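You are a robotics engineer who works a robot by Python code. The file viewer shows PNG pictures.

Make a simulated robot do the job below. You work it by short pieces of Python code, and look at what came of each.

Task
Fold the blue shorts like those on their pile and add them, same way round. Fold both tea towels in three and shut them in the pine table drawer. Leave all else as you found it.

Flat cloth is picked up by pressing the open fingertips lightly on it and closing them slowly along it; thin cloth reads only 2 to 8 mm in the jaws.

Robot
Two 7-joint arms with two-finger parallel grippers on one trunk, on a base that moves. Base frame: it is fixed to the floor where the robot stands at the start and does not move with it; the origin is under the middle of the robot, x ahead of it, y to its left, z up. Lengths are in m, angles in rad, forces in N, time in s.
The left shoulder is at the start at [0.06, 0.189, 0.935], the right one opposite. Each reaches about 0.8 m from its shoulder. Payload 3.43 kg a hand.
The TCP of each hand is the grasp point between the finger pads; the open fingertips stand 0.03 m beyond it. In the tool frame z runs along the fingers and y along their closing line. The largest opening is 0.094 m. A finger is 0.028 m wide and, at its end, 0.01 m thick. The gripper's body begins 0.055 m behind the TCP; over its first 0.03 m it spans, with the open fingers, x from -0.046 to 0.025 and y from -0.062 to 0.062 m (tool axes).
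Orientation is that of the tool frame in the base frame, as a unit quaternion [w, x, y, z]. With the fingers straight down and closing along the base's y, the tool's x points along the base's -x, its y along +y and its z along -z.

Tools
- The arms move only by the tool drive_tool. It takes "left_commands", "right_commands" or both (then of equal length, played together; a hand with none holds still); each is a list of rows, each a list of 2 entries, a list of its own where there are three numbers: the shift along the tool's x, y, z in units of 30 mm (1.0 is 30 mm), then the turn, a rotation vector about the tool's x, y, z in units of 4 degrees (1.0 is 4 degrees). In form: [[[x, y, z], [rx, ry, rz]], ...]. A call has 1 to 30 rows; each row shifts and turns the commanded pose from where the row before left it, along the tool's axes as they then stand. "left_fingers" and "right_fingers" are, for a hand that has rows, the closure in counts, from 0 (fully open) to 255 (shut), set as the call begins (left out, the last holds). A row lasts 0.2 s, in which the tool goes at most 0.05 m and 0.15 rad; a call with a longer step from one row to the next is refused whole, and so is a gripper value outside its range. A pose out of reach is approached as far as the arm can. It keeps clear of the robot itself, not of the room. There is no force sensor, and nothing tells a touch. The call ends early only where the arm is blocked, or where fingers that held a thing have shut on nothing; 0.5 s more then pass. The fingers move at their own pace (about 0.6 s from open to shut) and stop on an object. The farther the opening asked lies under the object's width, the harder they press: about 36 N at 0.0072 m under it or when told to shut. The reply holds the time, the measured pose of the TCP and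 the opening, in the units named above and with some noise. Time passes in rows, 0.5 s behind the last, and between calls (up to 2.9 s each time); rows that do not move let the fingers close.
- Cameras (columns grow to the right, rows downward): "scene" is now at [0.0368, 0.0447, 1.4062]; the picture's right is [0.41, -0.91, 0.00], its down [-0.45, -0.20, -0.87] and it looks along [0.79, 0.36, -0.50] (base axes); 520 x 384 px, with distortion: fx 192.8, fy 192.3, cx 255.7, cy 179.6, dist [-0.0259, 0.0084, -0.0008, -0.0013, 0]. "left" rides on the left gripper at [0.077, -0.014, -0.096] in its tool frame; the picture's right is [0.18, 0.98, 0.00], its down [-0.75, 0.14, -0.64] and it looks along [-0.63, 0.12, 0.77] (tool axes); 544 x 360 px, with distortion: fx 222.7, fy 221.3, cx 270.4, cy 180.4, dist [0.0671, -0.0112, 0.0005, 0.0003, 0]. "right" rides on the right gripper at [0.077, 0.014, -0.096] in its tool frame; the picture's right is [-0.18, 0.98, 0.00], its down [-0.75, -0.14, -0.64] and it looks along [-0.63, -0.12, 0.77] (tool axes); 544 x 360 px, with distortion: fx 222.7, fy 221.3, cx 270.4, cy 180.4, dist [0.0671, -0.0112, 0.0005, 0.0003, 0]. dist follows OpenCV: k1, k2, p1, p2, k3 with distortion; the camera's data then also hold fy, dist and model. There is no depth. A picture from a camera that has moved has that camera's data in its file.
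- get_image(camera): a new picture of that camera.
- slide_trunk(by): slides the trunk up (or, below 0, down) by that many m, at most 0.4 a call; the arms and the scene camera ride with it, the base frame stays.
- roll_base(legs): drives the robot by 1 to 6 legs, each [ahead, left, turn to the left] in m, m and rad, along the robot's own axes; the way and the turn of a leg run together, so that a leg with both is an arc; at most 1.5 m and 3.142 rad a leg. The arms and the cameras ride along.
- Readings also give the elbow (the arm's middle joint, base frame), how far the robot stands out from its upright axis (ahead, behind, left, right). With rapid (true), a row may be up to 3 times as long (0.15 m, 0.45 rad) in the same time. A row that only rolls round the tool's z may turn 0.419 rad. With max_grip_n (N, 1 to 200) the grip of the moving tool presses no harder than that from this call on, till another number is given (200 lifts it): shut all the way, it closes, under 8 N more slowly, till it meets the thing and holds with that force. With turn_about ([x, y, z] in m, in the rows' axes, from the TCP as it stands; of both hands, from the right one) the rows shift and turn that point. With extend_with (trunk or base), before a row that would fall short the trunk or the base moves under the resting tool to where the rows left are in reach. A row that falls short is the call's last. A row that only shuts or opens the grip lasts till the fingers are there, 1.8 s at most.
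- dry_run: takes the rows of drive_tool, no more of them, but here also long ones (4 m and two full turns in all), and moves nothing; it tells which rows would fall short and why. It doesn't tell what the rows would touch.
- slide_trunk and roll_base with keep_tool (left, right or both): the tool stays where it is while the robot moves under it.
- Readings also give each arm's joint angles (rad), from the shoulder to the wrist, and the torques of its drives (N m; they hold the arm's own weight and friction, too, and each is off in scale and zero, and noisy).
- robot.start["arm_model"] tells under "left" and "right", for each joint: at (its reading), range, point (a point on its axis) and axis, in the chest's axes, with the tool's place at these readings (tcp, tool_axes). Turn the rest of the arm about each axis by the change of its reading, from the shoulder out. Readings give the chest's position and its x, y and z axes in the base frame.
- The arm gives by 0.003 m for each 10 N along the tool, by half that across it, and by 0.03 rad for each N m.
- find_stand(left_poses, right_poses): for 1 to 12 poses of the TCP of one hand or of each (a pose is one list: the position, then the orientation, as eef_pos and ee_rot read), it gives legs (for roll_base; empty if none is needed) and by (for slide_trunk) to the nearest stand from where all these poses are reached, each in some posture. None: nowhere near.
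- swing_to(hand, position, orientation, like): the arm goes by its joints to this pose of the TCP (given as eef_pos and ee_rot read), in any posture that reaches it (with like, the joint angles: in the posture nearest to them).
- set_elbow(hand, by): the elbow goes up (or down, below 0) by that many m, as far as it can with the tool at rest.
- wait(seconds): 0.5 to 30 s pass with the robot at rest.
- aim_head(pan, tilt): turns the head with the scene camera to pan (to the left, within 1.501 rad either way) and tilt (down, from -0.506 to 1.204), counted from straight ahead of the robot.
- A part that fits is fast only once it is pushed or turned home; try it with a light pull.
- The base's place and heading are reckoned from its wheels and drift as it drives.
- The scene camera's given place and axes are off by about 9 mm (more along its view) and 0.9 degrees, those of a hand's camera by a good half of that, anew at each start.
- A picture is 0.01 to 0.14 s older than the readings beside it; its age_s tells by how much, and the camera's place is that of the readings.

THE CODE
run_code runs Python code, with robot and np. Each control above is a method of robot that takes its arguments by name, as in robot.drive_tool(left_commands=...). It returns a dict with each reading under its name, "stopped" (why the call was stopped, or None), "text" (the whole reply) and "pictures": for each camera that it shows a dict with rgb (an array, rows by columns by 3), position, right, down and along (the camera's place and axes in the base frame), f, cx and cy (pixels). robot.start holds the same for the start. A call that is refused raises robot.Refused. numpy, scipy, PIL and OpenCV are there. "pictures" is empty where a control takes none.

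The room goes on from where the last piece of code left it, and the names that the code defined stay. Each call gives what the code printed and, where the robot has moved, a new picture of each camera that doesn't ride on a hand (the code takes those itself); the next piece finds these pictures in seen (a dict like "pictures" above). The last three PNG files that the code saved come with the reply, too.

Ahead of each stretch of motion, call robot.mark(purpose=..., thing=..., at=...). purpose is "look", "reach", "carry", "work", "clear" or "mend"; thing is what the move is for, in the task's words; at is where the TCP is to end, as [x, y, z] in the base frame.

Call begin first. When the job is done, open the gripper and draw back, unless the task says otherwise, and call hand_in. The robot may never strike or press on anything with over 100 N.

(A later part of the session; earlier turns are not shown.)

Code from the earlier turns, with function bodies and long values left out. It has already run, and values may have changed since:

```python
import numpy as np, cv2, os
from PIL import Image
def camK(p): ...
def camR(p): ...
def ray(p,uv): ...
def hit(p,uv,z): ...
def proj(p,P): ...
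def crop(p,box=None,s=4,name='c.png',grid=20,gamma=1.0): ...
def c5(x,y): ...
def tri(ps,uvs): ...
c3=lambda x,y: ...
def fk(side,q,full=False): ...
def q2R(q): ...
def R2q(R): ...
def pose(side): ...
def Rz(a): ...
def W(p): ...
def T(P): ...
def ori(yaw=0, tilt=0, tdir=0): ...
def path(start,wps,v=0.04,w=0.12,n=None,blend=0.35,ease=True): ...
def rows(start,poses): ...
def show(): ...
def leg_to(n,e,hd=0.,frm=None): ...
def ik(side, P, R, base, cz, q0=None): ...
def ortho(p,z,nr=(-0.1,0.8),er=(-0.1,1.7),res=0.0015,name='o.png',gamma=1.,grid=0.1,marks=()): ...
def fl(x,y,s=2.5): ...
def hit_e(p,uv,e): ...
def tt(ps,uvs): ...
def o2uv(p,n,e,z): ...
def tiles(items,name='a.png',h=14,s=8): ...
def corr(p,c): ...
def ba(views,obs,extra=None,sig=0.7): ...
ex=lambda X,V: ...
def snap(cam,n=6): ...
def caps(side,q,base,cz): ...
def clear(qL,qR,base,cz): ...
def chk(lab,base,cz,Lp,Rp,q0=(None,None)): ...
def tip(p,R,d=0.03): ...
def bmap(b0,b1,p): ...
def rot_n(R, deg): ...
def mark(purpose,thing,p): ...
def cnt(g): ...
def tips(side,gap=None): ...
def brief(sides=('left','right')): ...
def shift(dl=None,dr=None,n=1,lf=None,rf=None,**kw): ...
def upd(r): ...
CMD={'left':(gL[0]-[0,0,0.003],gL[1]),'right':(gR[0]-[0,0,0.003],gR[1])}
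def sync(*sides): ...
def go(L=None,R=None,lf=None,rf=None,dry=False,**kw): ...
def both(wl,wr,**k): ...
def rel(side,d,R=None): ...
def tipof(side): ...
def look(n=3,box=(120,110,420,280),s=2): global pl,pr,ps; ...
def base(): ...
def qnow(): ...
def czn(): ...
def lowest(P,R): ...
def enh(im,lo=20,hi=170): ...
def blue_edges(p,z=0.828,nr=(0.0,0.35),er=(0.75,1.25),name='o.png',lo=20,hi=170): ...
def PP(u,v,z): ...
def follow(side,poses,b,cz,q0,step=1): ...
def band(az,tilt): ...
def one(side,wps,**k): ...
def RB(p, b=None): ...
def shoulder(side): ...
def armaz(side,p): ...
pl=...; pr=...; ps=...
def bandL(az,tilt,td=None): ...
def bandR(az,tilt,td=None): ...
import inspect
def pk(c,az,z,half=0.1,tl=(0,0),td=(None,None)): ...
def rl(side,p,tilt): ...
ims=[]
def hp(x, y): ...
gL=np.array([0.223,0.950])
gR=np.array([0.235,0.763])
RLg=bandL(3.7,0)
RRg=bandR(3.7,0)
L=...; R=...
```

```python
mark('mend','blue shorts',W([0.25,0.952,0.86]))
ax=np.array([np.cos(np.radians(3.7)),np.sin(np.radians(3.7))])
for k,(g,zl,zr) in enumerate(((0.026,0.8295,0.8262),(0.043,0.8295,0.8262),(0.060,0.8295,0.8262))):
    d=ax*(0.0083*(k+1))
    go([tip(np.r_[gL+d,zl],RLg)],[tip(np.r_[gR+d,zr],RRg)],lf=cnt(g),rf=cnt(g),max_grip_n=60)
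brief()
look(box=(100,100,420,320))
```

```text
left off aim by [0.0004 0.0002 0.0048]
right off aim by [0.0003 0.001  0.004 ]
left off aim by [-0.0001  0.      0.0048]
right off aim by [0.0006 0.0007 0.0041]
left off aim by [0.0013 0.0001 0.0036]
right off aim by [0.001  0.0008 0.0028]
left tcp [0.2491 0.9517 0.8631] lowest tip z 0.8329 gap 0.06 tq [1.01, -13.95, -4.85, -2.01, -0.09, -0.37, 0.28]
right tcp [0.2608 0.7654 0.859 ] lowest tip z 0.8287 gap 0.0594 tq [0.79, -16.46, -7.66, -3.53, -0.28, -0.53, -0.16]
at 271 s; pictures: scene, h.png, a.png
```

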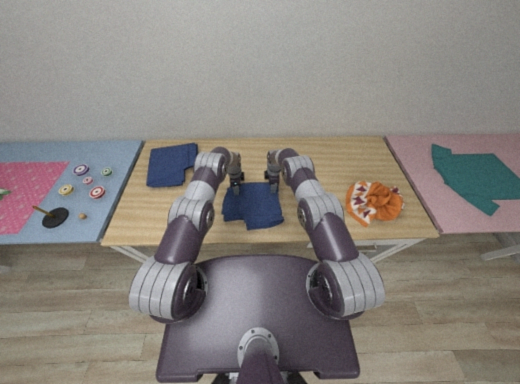

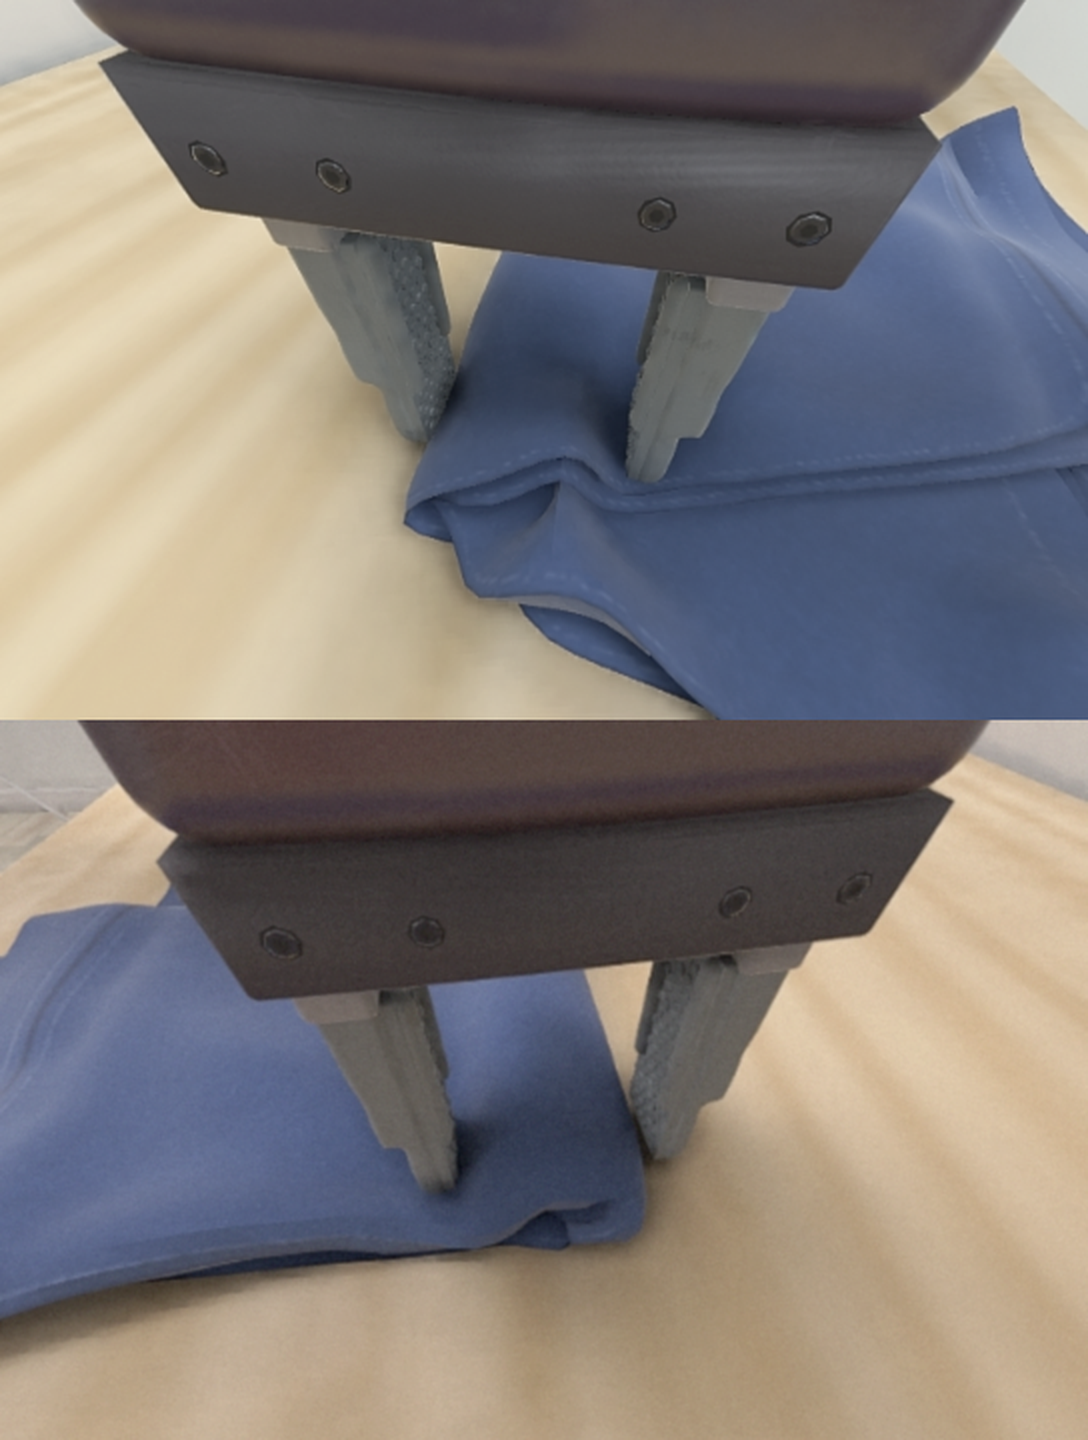

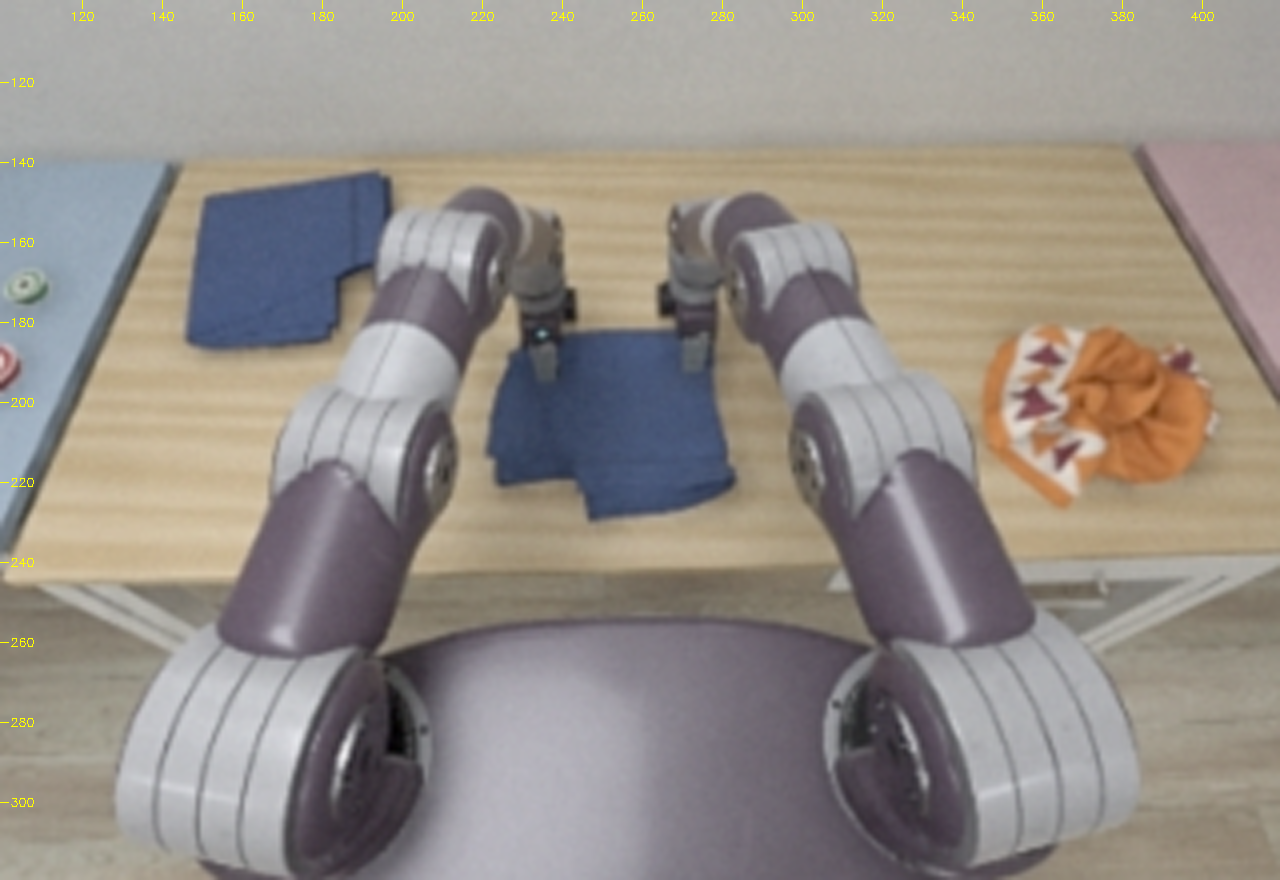

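```python
HALF=0.094
def pk2(c,az,z,tl=0,dzl=0.0035):
    a=np.radians(az); l=np.array([-np.sin(a),np.cos(a)])
    return tip(np.r_[np.array(c)+l*HALF,z+dzl],bandL(az,tl,az+180)),tip(np.r_[np.array(c)-l*HALF,z],bandR(az,tl,az+180))
q=qnow(); print(q)
for cz in (1.252,1.30):
  for bs in ((-0.12,1.08,0),(-0.12,1.0,0)):
    print('---',cz,bs)
    q1=chk('grip',bs,cz,*pk2((0.265,0.858),3.7,0.826,11),q)
    q2=chk('turn25',bs,cz,*pk2((0.335,0.875),27,0.89,5),q1)
    q3=chk('turn50',bs,cz,*pk2((0.385,0.915),51,0.93,0),q2)
  fb=(-0.06,1.15,50)
  q4=chk('A',fb,cz,*pk2((0.42,1.375),101,0.93,0),q3)
  q5=chk('B',fb,cz,*pk2((0.41,1.44),101,0.865,0),q4)
  q5=chk('C',fb,cz,*pk2((0.403,1.475),101,0.868,0),q5)
```

```text
(array([-0.175,  1.567, -0.199,  1.059,  0.003,  0.717, -1.337]), array([-0.187,  1.552, -0.03 ,  0.822,  0.002,  0.806, -1.438]))
--- 1.252 (-0.12, 1.08, 0)
grip L err 0.000 0.00 [-0.71  1.44 -0.12  1.32  0.22  0.65 -0.98] R err 0.000 0.00 [ 0.32  1.13  0.27  1.53 -0.19  0.4  -1.77] clear (0.088, 0.167)
turn25 L err 0.000 0.00 [-0.68  1.25 -0.13  1.48  0.15  0.58 -0.55] R err 0.000 0.00 [ 0.19  1.1   0.14  1.39 -0.1   0.58 -2.15] clear (0.085, 0.193)
turn50 L err 0.000 0.00 [-0.67  1.14 -0.14  1.56  0.    0.58 -0.02] R err 0.000 0.00 [ 0.07  1.18  0.03  1.16 -0.    0.77 -2.53] clear (0.051, 0.19)
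--- 1.252 (-0.12, 1.0, 0)
grip L err 0.000 0.00 [-0.57  1.32 -0.04  1.55  0.25  0.49 -1.17] R err 0.000 0.00 [ 0.11  1.09  0.31  1.59 -0.1   0.35 -1.65] clear (0.088, 0.185)
turn25 L err 0.000 0.00 [-0.53  1.13 -0.07  1.7   0.18  0.43 -0.73] R err 0.000 0.00 [ 0.02  1.07  0.16  1.42 -0.08  0.56 -1.99] clear (0.088, 0.203)
turn50 L err 0.000 0.00 [-0.52  1.03 -0.08  1.76  0.    0.43 -0.16] R err 0.000 0.00 [-0.09  1.19  0.03  1.16 -0.    0.77 -2.37] clear (0.06, 0.188)
A L err 0.000 0.00 [-0.79  1.2  -0.16  1.44  0.    0.66  0.11] R err 0.000 0.00 [ 0.18  1.12  0.07  1.26 -0.    0.7  -2.64] clear (0.041, 0.175)
B L err 0.000 0.00 [-0.66  1.35 -0.14  1.33  0.    0.59 -0.03] R err 0.000 0.00 [ 0.08  1.45 -0.02  0.9  -0.    0.81 -2.54] clear (0.047, 0.192)
C L err 0.000 0.00 [-0.59  1.35 -0.14  1.33  0.    0.6  -0.1 ] R err 0.000 0.00 [ 0.03  1.58 -0.1   0.71 -0.    0.95 -2.49] clear (0.044, 0.206)
--- 1.3 (-0.12, 1.08, 0)
grip L err 0.000 0.00 [-0.71  1.59 -0.12  1.18  0.22  0.65 -0.99] R err 0.000 0.00 [ 0.32  1.27  0.28  1.4  -0.2   0.38 -1.76] clear (0.088, 0.157)
turn25 L err 0.000 0.00 [-0.68  1.38 -0.12  1.39  0.16  0.54 -0.56] R err 0.000 0.00 [ 0.19  1.23  0.16  1.29 -0.11  0.54 -2.14] clear (0.084, 0.178)
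turn50 L err 0.000 0.00 [-0.67  1.26 -0.13  1.49  0.    0.52 -0.02] R err 0.000 0.00 [ 0.07  1.3   0.04  1.08 -0.    0.72 -2.53] clear (0.046, 0.192)
--- 1.3 (-0.12, 1.0, 0)
grip L err 0.000 0.00 [-0.57  1.45 -0.03  1.42  0.26  0.47 -1.18] R err 0.000 0.00 [ 0.11  1.24  0.32  1.45 -0.11  0.32 -1.64] clear (0.088, 0.176)
turn25 L err 0.000 0.00 [-0.53  1.26 -0.04  1.6   0.2   0.38 -0.76] R err 0.000 0.00 [ 0.02  1.2   0.18  1.32 -0.09  0.52 -1.99] clear (0.087, 0.194)
turn50 L err 0.000 0.00 [-0.52  1.14 -0.05  1.69  0.    0.36 -0.16] R err 0.000 0.00 [-0.09  1.3   0.04  1.07 -0.    0.73 -2.37] clear (0.054, 0.195)
A L err 0.000 0.00 [-0.79  1.31 -0.14  1.37  0.    0.6   0.11] R err 0.000 0.00 [ 0.18  1.23  0.09  1.17 -0.    0.65 -2.64] clear (0.039, 0.172)
B L err 0.000 0.00 [-0.66  1.49 -0.13  1.22  0.    0.57 -0.03] R err 0.000 0.00 [ 0.08  1.62 -0.05  0.74 -0.    0.83 -2.54] clear (0.046, 0.178)
C L err 0.000 0.00 [-0.59  1.49 -0.13  1.21  0.    0.58 -0.1 ] R err 0.003 0.01 [ 0.03  1.8  -0.21  0.59 -0.    0.96 -2.49] clear (0.042, 0.194)
at 271 s; pictures: none, as the robot has not moved
```

```python
mark('reach','blue shorts',W([0.256,0.952,0.895]))
L,R=both([tip([0.252,0.952,0.85],RLg),tip([0.256,0.952,0.866],RLg)],[tip([0.262,0.765,0.847],RRg),tip([0.264,0.765,0.863],RRg)],v=0.02)
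go(L,R)
r=upd(robot.roll_base(legs=[leg_to(-0.12,1.0,0.)],keep_tool='both')); sync()
print(r['stopped'],base(),czn(),tipof('left'),tipof('right'),qnow())
look(box=(100,100,420,320))
ims=[]
for p,z in ((pl,0.832),(pr,0.832)):
    ortho(p,z,(0.1,0.4),(0.65,1.1),0.0006,'o.png',0.8,0.05); ims.append(np.array(Image.open('o.png')))
Image.fromarray(np.hstack(ims)).save('o.png')
```

```text
None (np.float64(-0.11775075620387522), np.float64(1.0011686168740086), np.float64(-0.2291831180523295)) 1.2525 [0.26   0.9542 0.8653] [0.2672 0.7662 0.8623] (array([-0.639,  1.098,  0.052,  1.772, -0.005,  0.218, -0.864]), array([ 0.134,  0.838,  0.468,  1.798, -0.134,  0.038, -1.635]))
at 279 s; pictures: scene, h.png, a.png, o.png
```

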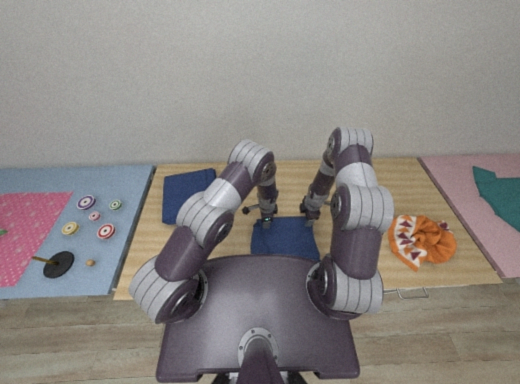

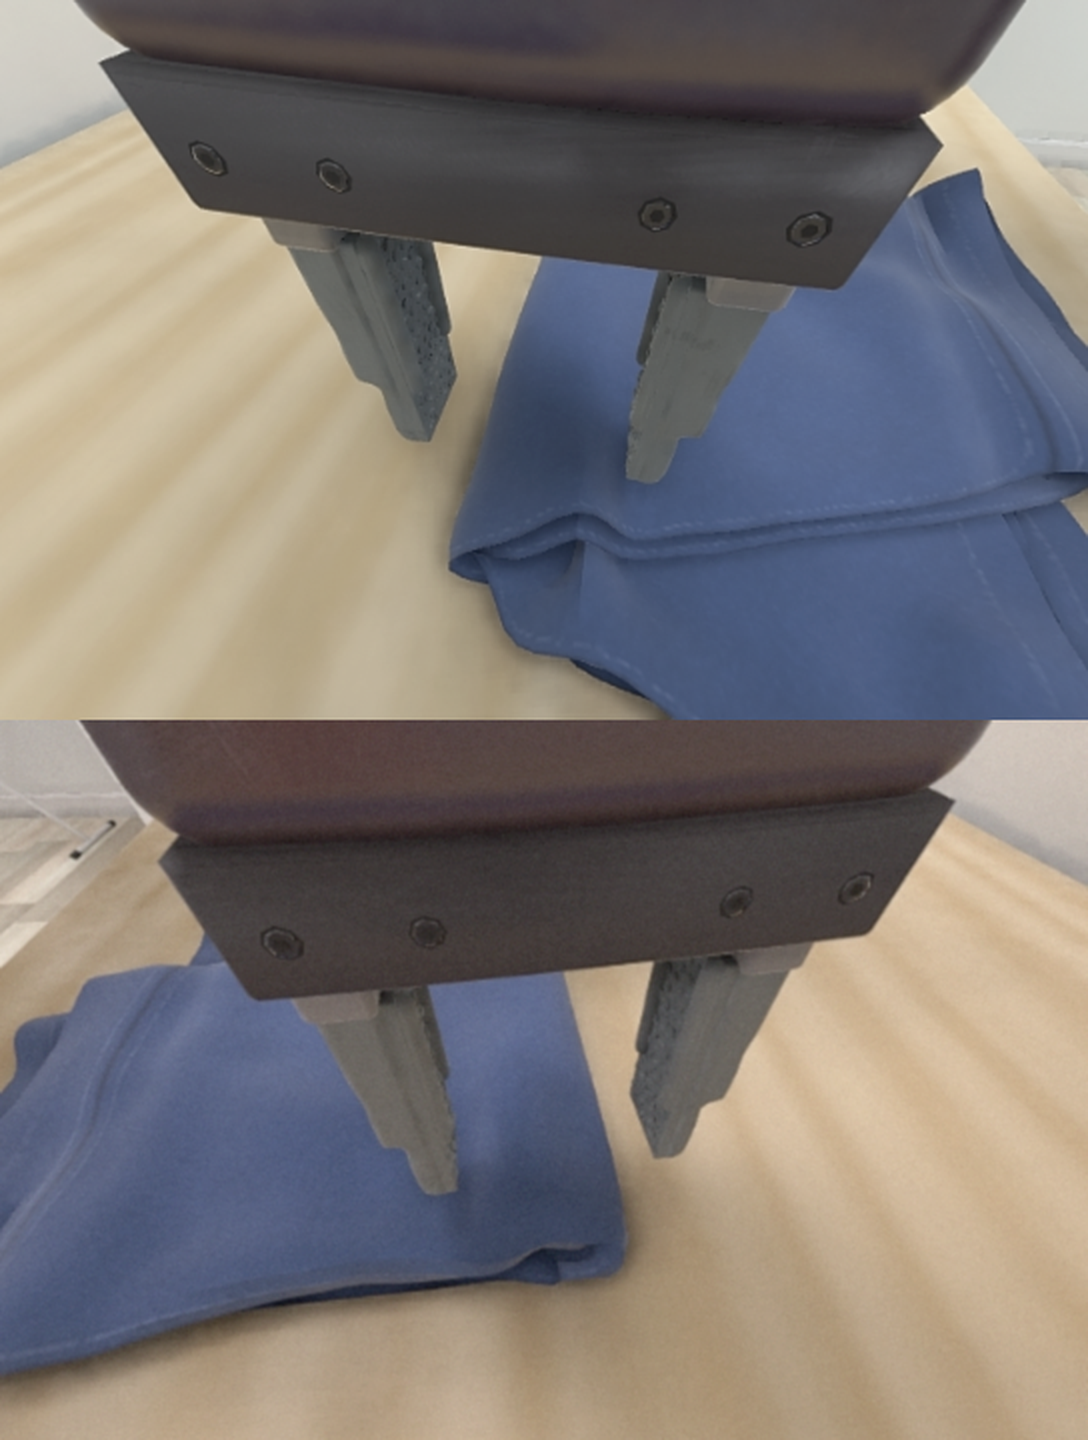

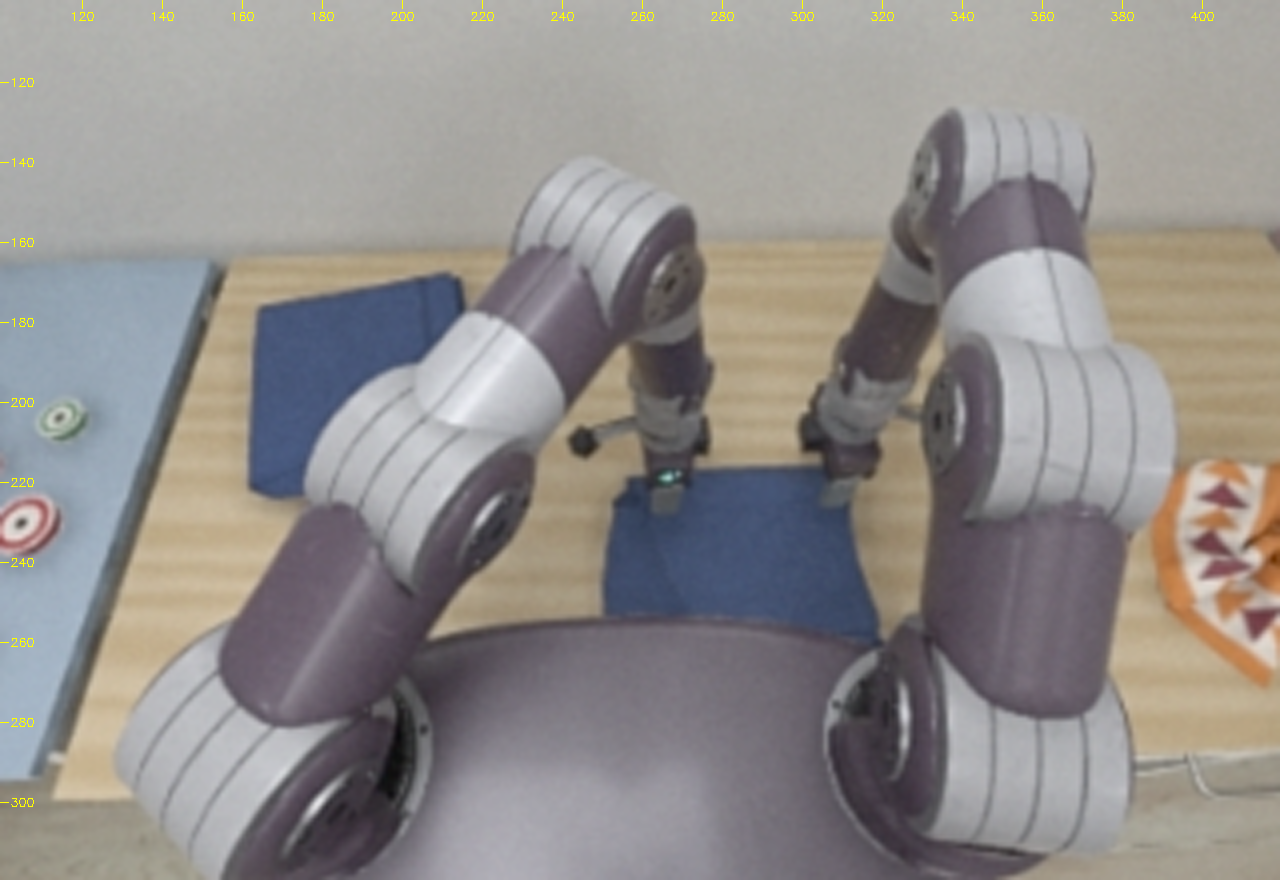

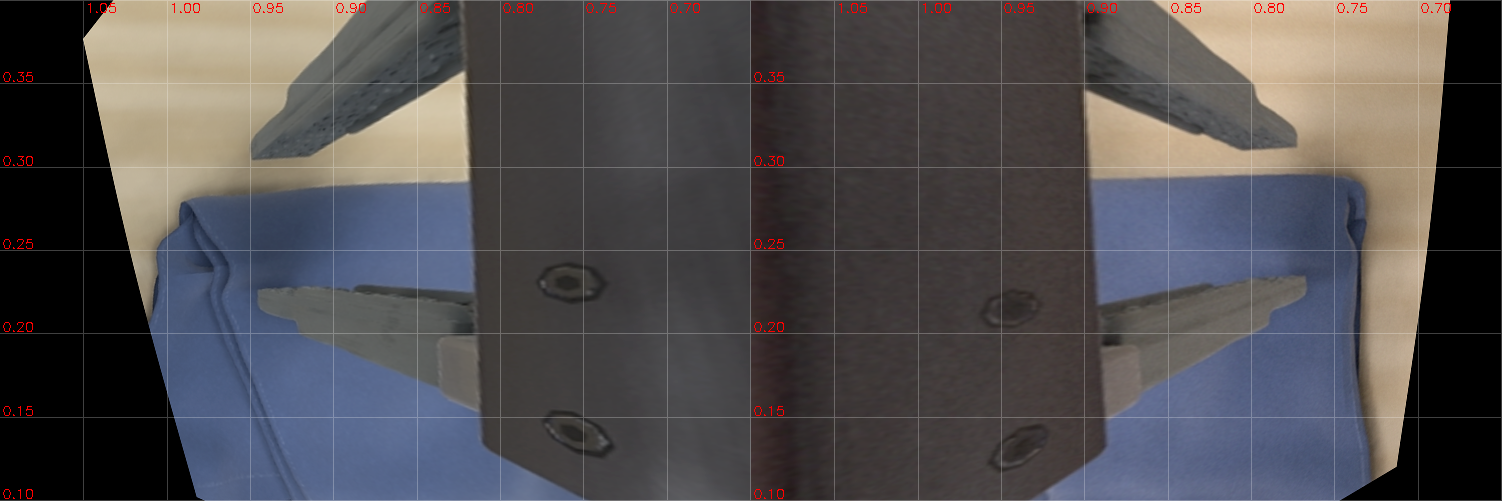

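```python
AZ=3.3
RLg=bandL(AZ,9,AZ+180); RRg=bandR(AZ,9,AZ+180)
gL=np.array([0.2675,0.956]); gR=np.array([0.2785,0.764]); ax=np.array([np.cos(np.radians(AZ)),np.sin(np.radians(AZ))])
L,R=both([tip(np.r_[gL+ax*0.002,0.85],RLg),tip(np.r_[gL,0.838],RLg)],[tip(np.r_[gR+ax*0.002,0.846],RRg),tip(np.r_[gR,0.834],RRg)],v=0.012,w=0.06)
for d in (0.0035,0.0065,0.009,0.011,0.012):
    L.append(tip(np.r_[gL,0.838-d],RLg)); R.append(tip(np.r_[gR,0.834-d],RRg))
assert go(L,R,dry=True)
mark('reach','blue shorts',L[-1][0])
print(go(L,R,lf=cnt(0.046),rf=cnt(0.046))); brief()
look(box=(100,100,420,320))
```

```text
left off aim by [ 0.0001 -0.0004  0.0039]
right off aim by [-0.0005  0.0001  0.0033]
True
left tcp [0.2722 0.9559 0.8595] lowest tip z 0.8263 gap 0.046 tq [0.75, -11.72, -4.35, -1.8, 0.01, -0.37, 0.32]
right tcp [0.2827 0.7644 0.8549] lowest tip z 0.8218 gap 0.046 tq [-0.7, -10.79, -4.89, -1.7, 0.12, -0.49, -0.07]
at 281 s; pictures: scene, h.png, a.png
```

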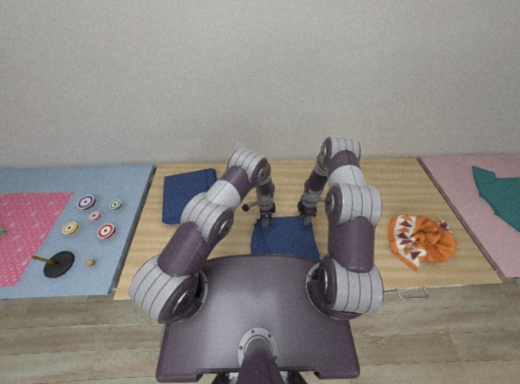

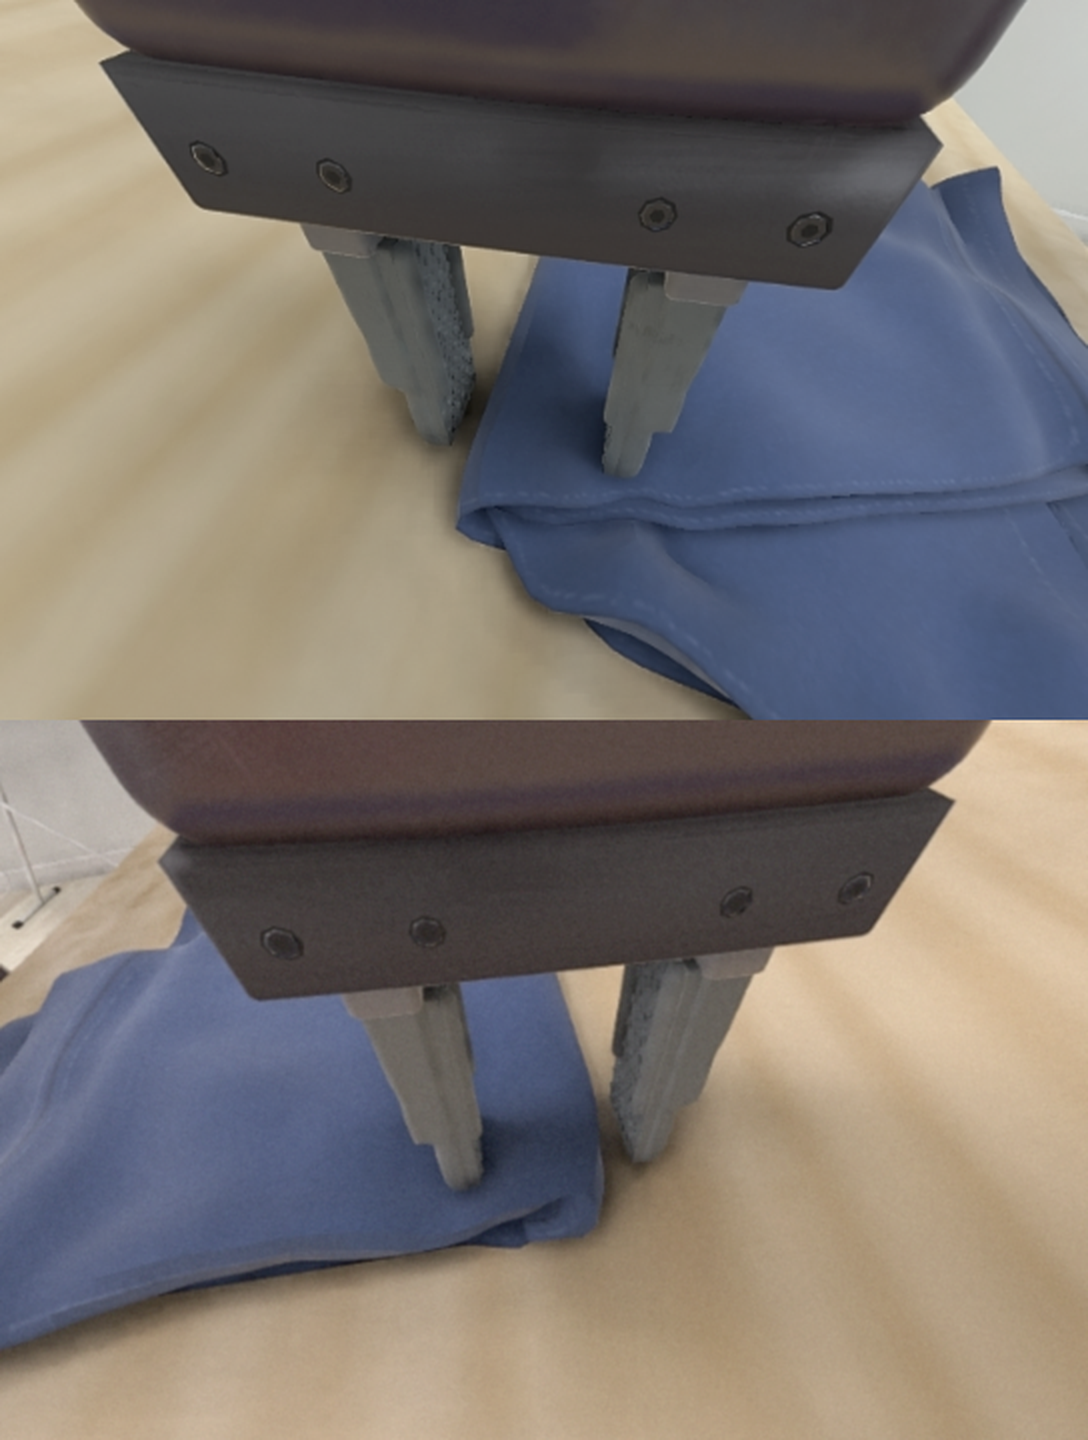

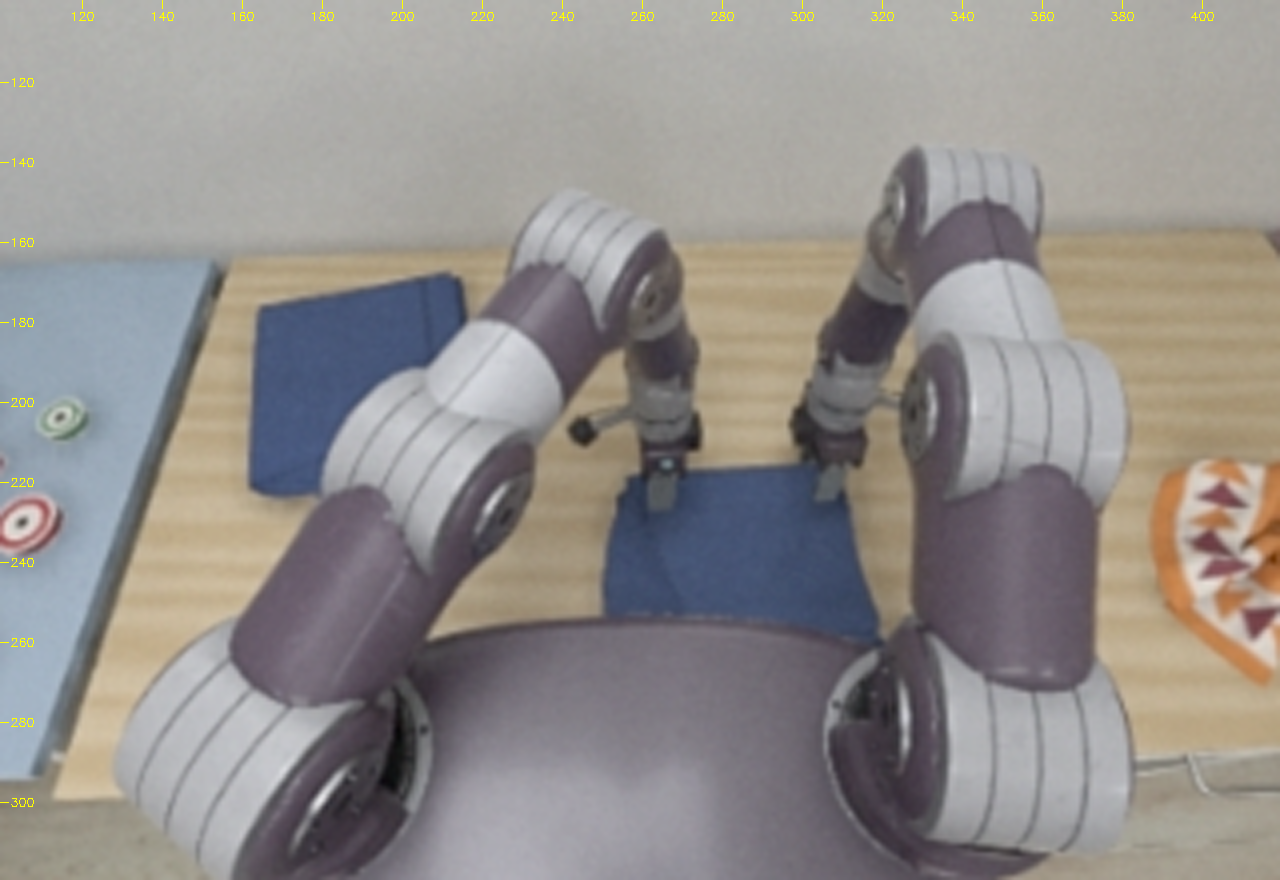

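```python
def st(k):
    t=9+8*k; d=-ax*0.013*k
    return tip(np.r_[gL+d,0.826+0.002*k],bandL(AZ,t,AZ+180)),tip(np.r_[gR+d,0.822+0.0015*k],bandR(AZ,t,AZ+180))
ks=[0.15,0.3,0.45,0.6,0.7]
L,R=zip(*[st(k) for k in ks]); L2,R2=zip(*[st(k) for k in (0.9,1,1)])
assert go(list(L+L2),list(R+R2),dry=True)
go(list(L),list(R),lf=255,rf=255,max_grip_n=7.8); brief()
go(list(L2),list(R2),lf=255,rf=255,max_grip_n=32); brief()
look(box=(100,100,420,320))
```

```text
left off aim by [0.0019 0.0001 0.0032]
right off aim by [0.0022 0.0007 0.0029]
left tcp [0.2678 0.956  0.8596] lowest tip z 0.8274 gap 0.0258 tq [-0.56, -12.64, -3.93, -1.32, 0.48, 0.01, 0.24]
right tcp [0.2791 0.7646 0.855 ] lowest tip z 0.8227 gap 0.0264 tq [0.5, -12.61, -4.05, 0.21, -0.05, 0.42, -0.06]
left off aim by [ 0.0019 -0.0007  0.0041]
right off aim by [0.0027 0.0006 0.0039]
left tcp [0.2652 0.9551 0.8608] lowest tip z 0.8304 gap 0.0112 tq [0.3, -11.35, -2.62, -0.27, 0.15, -0.03, 0.21]
right tcp [0.277  0.7644 0.8561] lowest tip z 0.8255 gap 0.0124 tq [0.56, -11.49, -3.27, 0.11, -0.13, 0.2, -0.07]
at 285 s; pictures: scene, h.png, a.png
```

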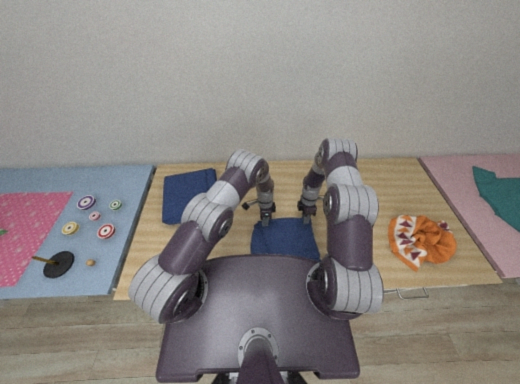

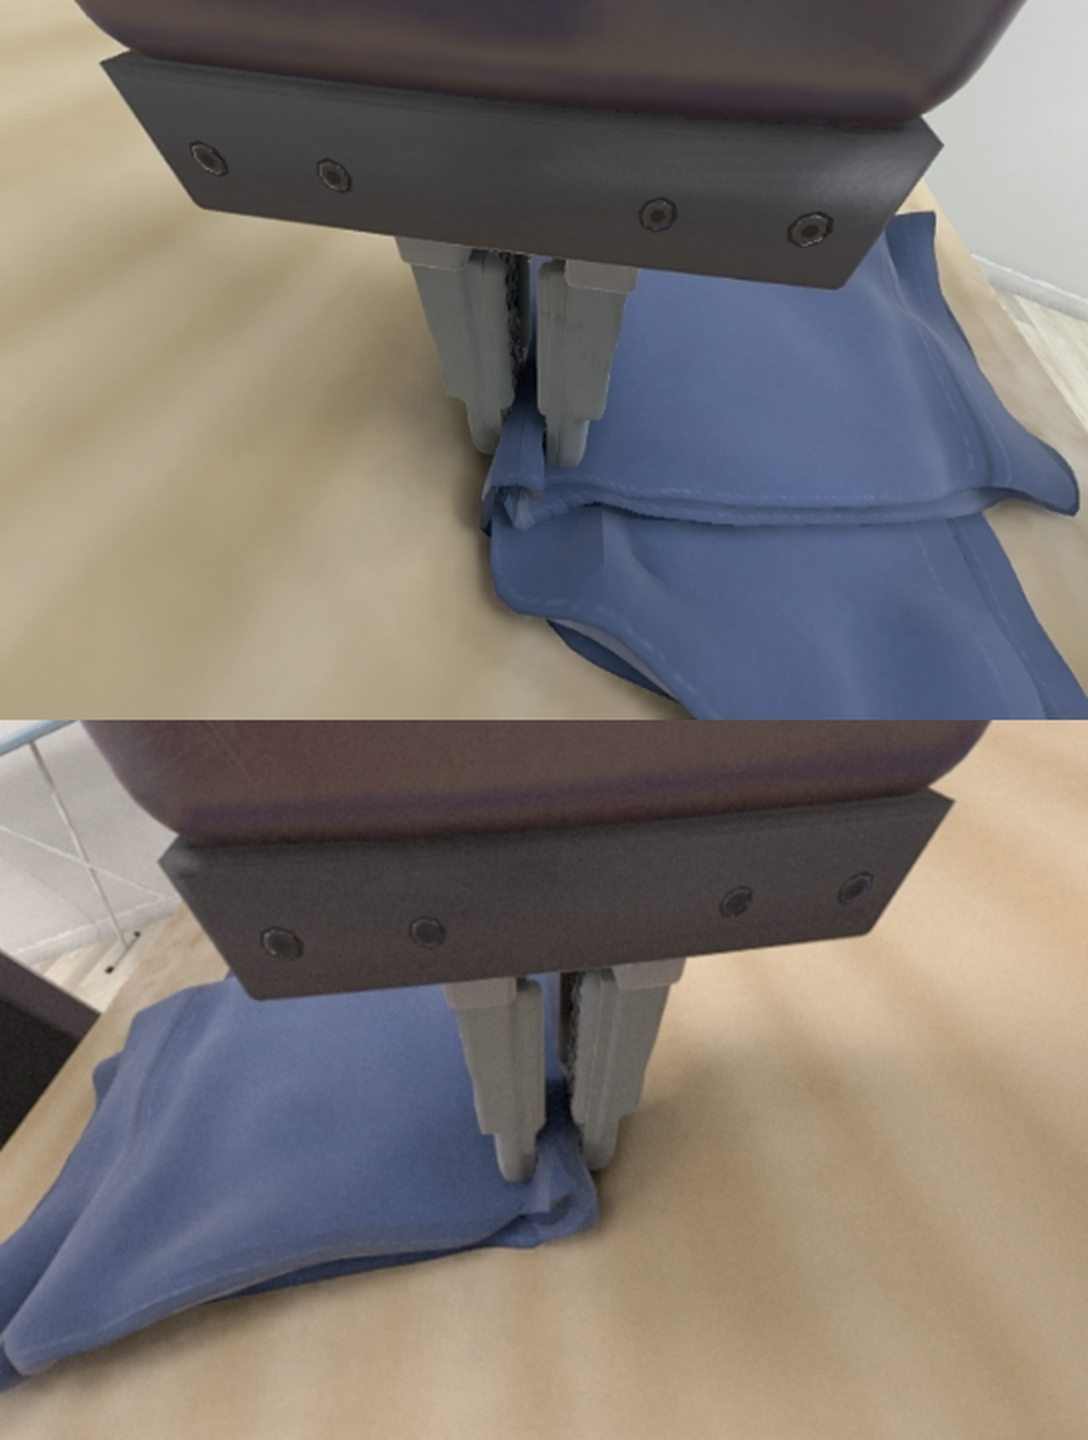

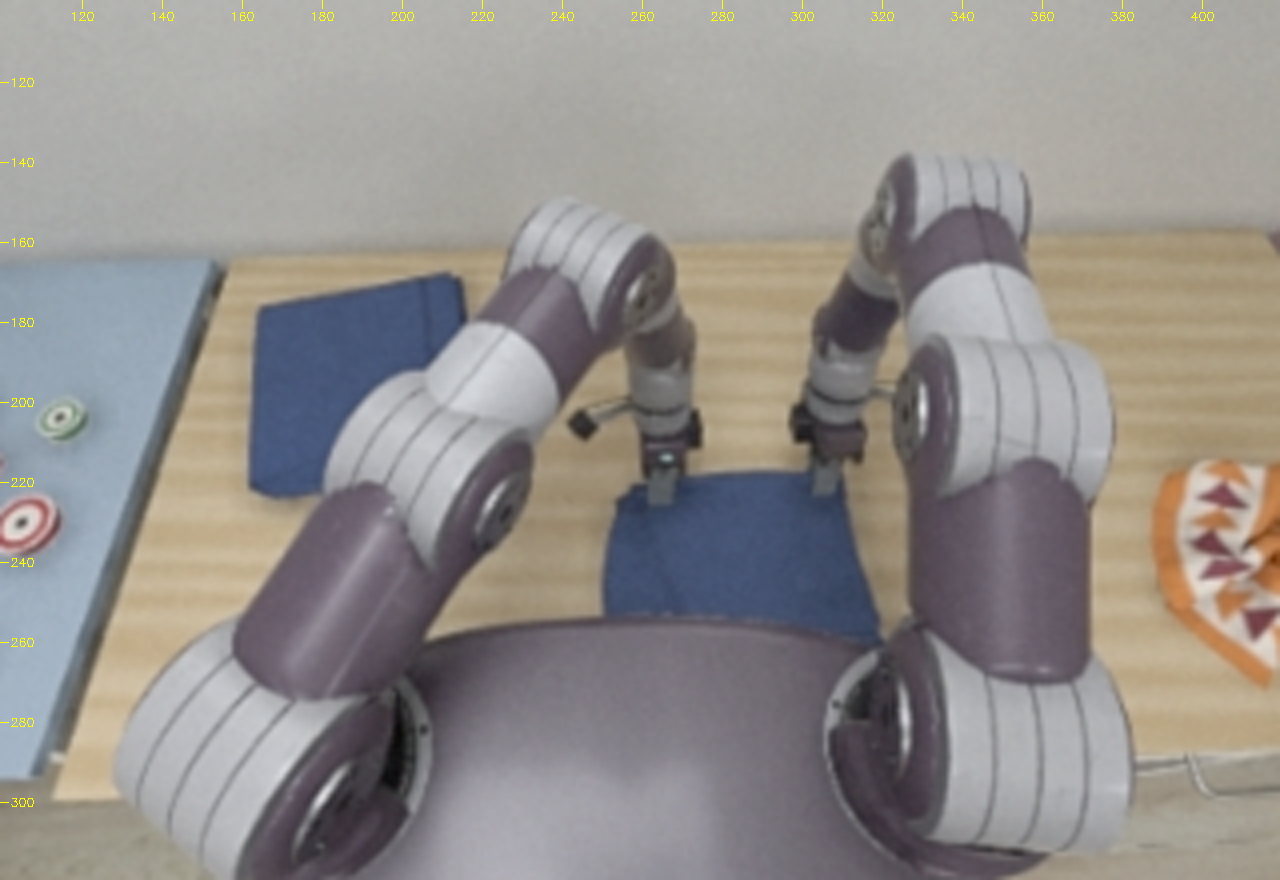

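```python
HALF=0.0968
c0=np.array([0.262,0.860])
def arcp(psi,Rr=0.17): 
    a=np.radians(psi); a0=np.radians(AZ); return c0+Rr*np.array([np.sin(a)-np.sin(a0),np.cos(a0)-np.cos(a)])
wps=[pk2(c0+ax*0.003,AZ,0.842,15)]+[pk2(arcp(ps_),ps_,z,t) for ps_,z,t in ((10,0.868,12),(22,0.895,7),(36,0.917,3),(50,0.93,0))]
L,R=both([w[0] for w in wps],[w[1] for w in wps],v=0.02,w=0.07)
print(len(L)); assert go(L,R,dry=True)
mark('carry','blue shorts',L[-1][0])
print(go(L,R)); brief()
look(box=(100,100,420,320))
```

```text
15
True
left tcp [0.3084 0.983  0.9637] lowest tip z 0.9336 gap 0.0082 tq [0.61, -15.7, -6.51, -2.64, 0.04, -0.08, 0.35]
right tcp [0.4577 0.8599 0.9593] lowest tip z 0.9293 gap 0.006 tq [0.06, -19.91, -10.64, -4.93, -0.06, -0.29, -0.15]
at 289 s; pictures: scene, h.png, a.png
```

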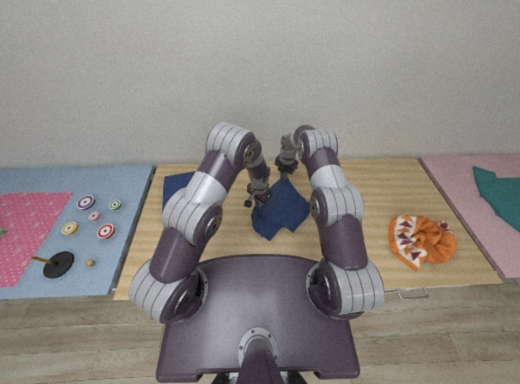

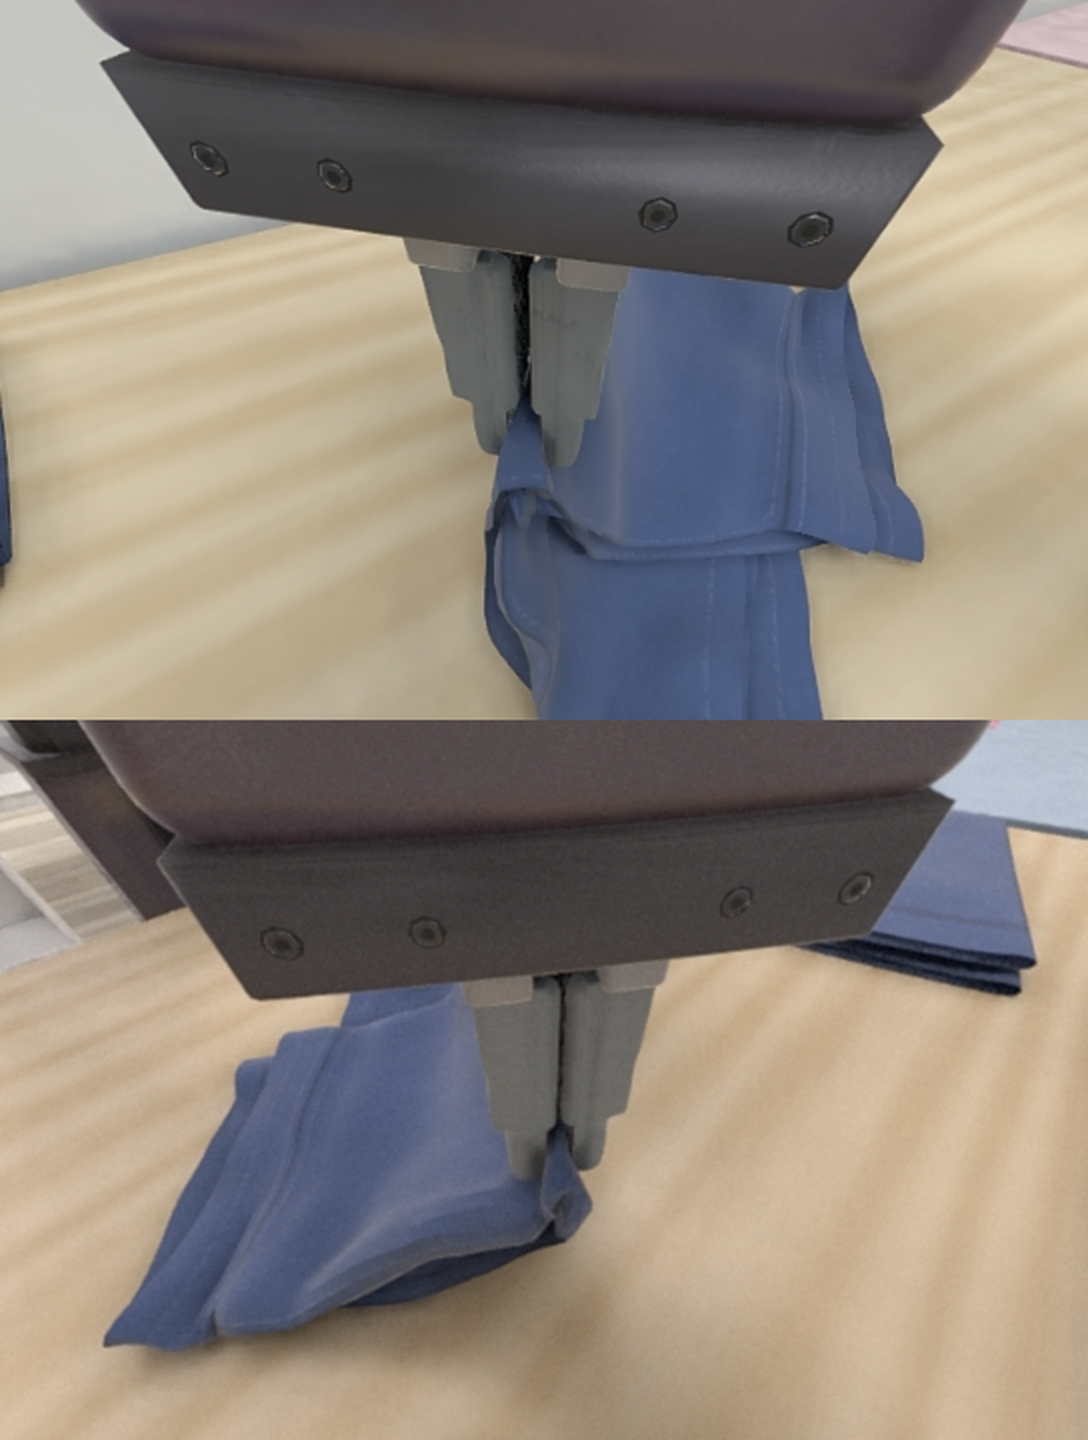

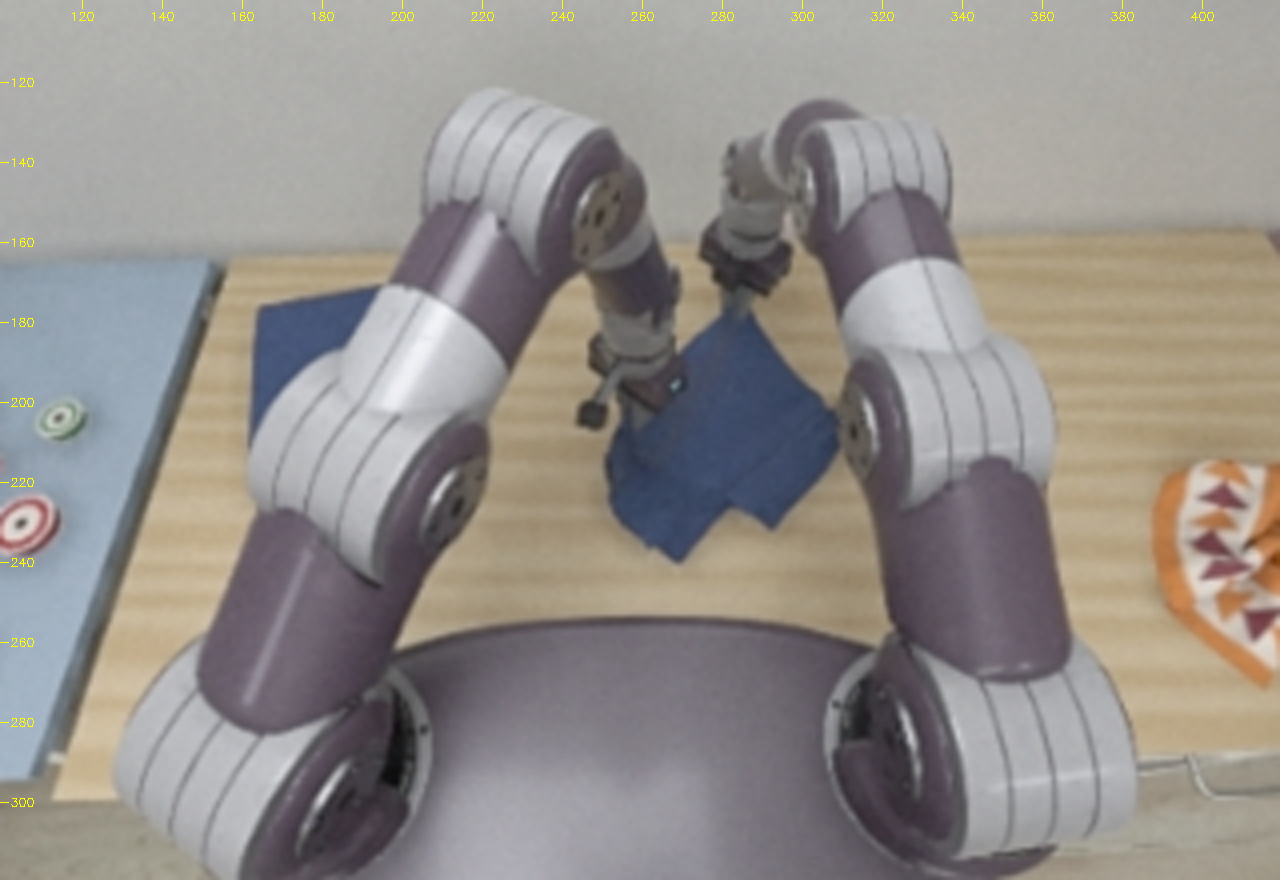

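```python
mark('carry','blue shorts',W([0.32,1.35,0.96]))
r=upd(robot.roll_base(legs=[leg_to(-0.117,1.118,0.)],keep_tool='both')); sync()
print(r['stopped'],base(),tipof('left'),tipof('right'),qnow(),r['left_finger_gap'],r['right_finger_gap'])
ps=snap('scene',4)
ortho(ps,0.857,(-0.1,0.7),(0.7,1.7),0.001,'o.png',0.8,0.05);
```

```text
None (np.float64(-0.11701548982261614), np.float64(1.118742676016953), np.float64(0.2864788975654119)) [0.3084 0.9823 0.9329] [0.457  0.8588 0.9294] (array([-0.726,  1.126, -0.063,  1.452,  0.012,  0.623,  0.017]), array([ 0.134,  1.134,  0.098,  1.155, -0.005,  0.754, -2.578])) 0.008 0.006
at 295 s; pictures: scene, o.png
```

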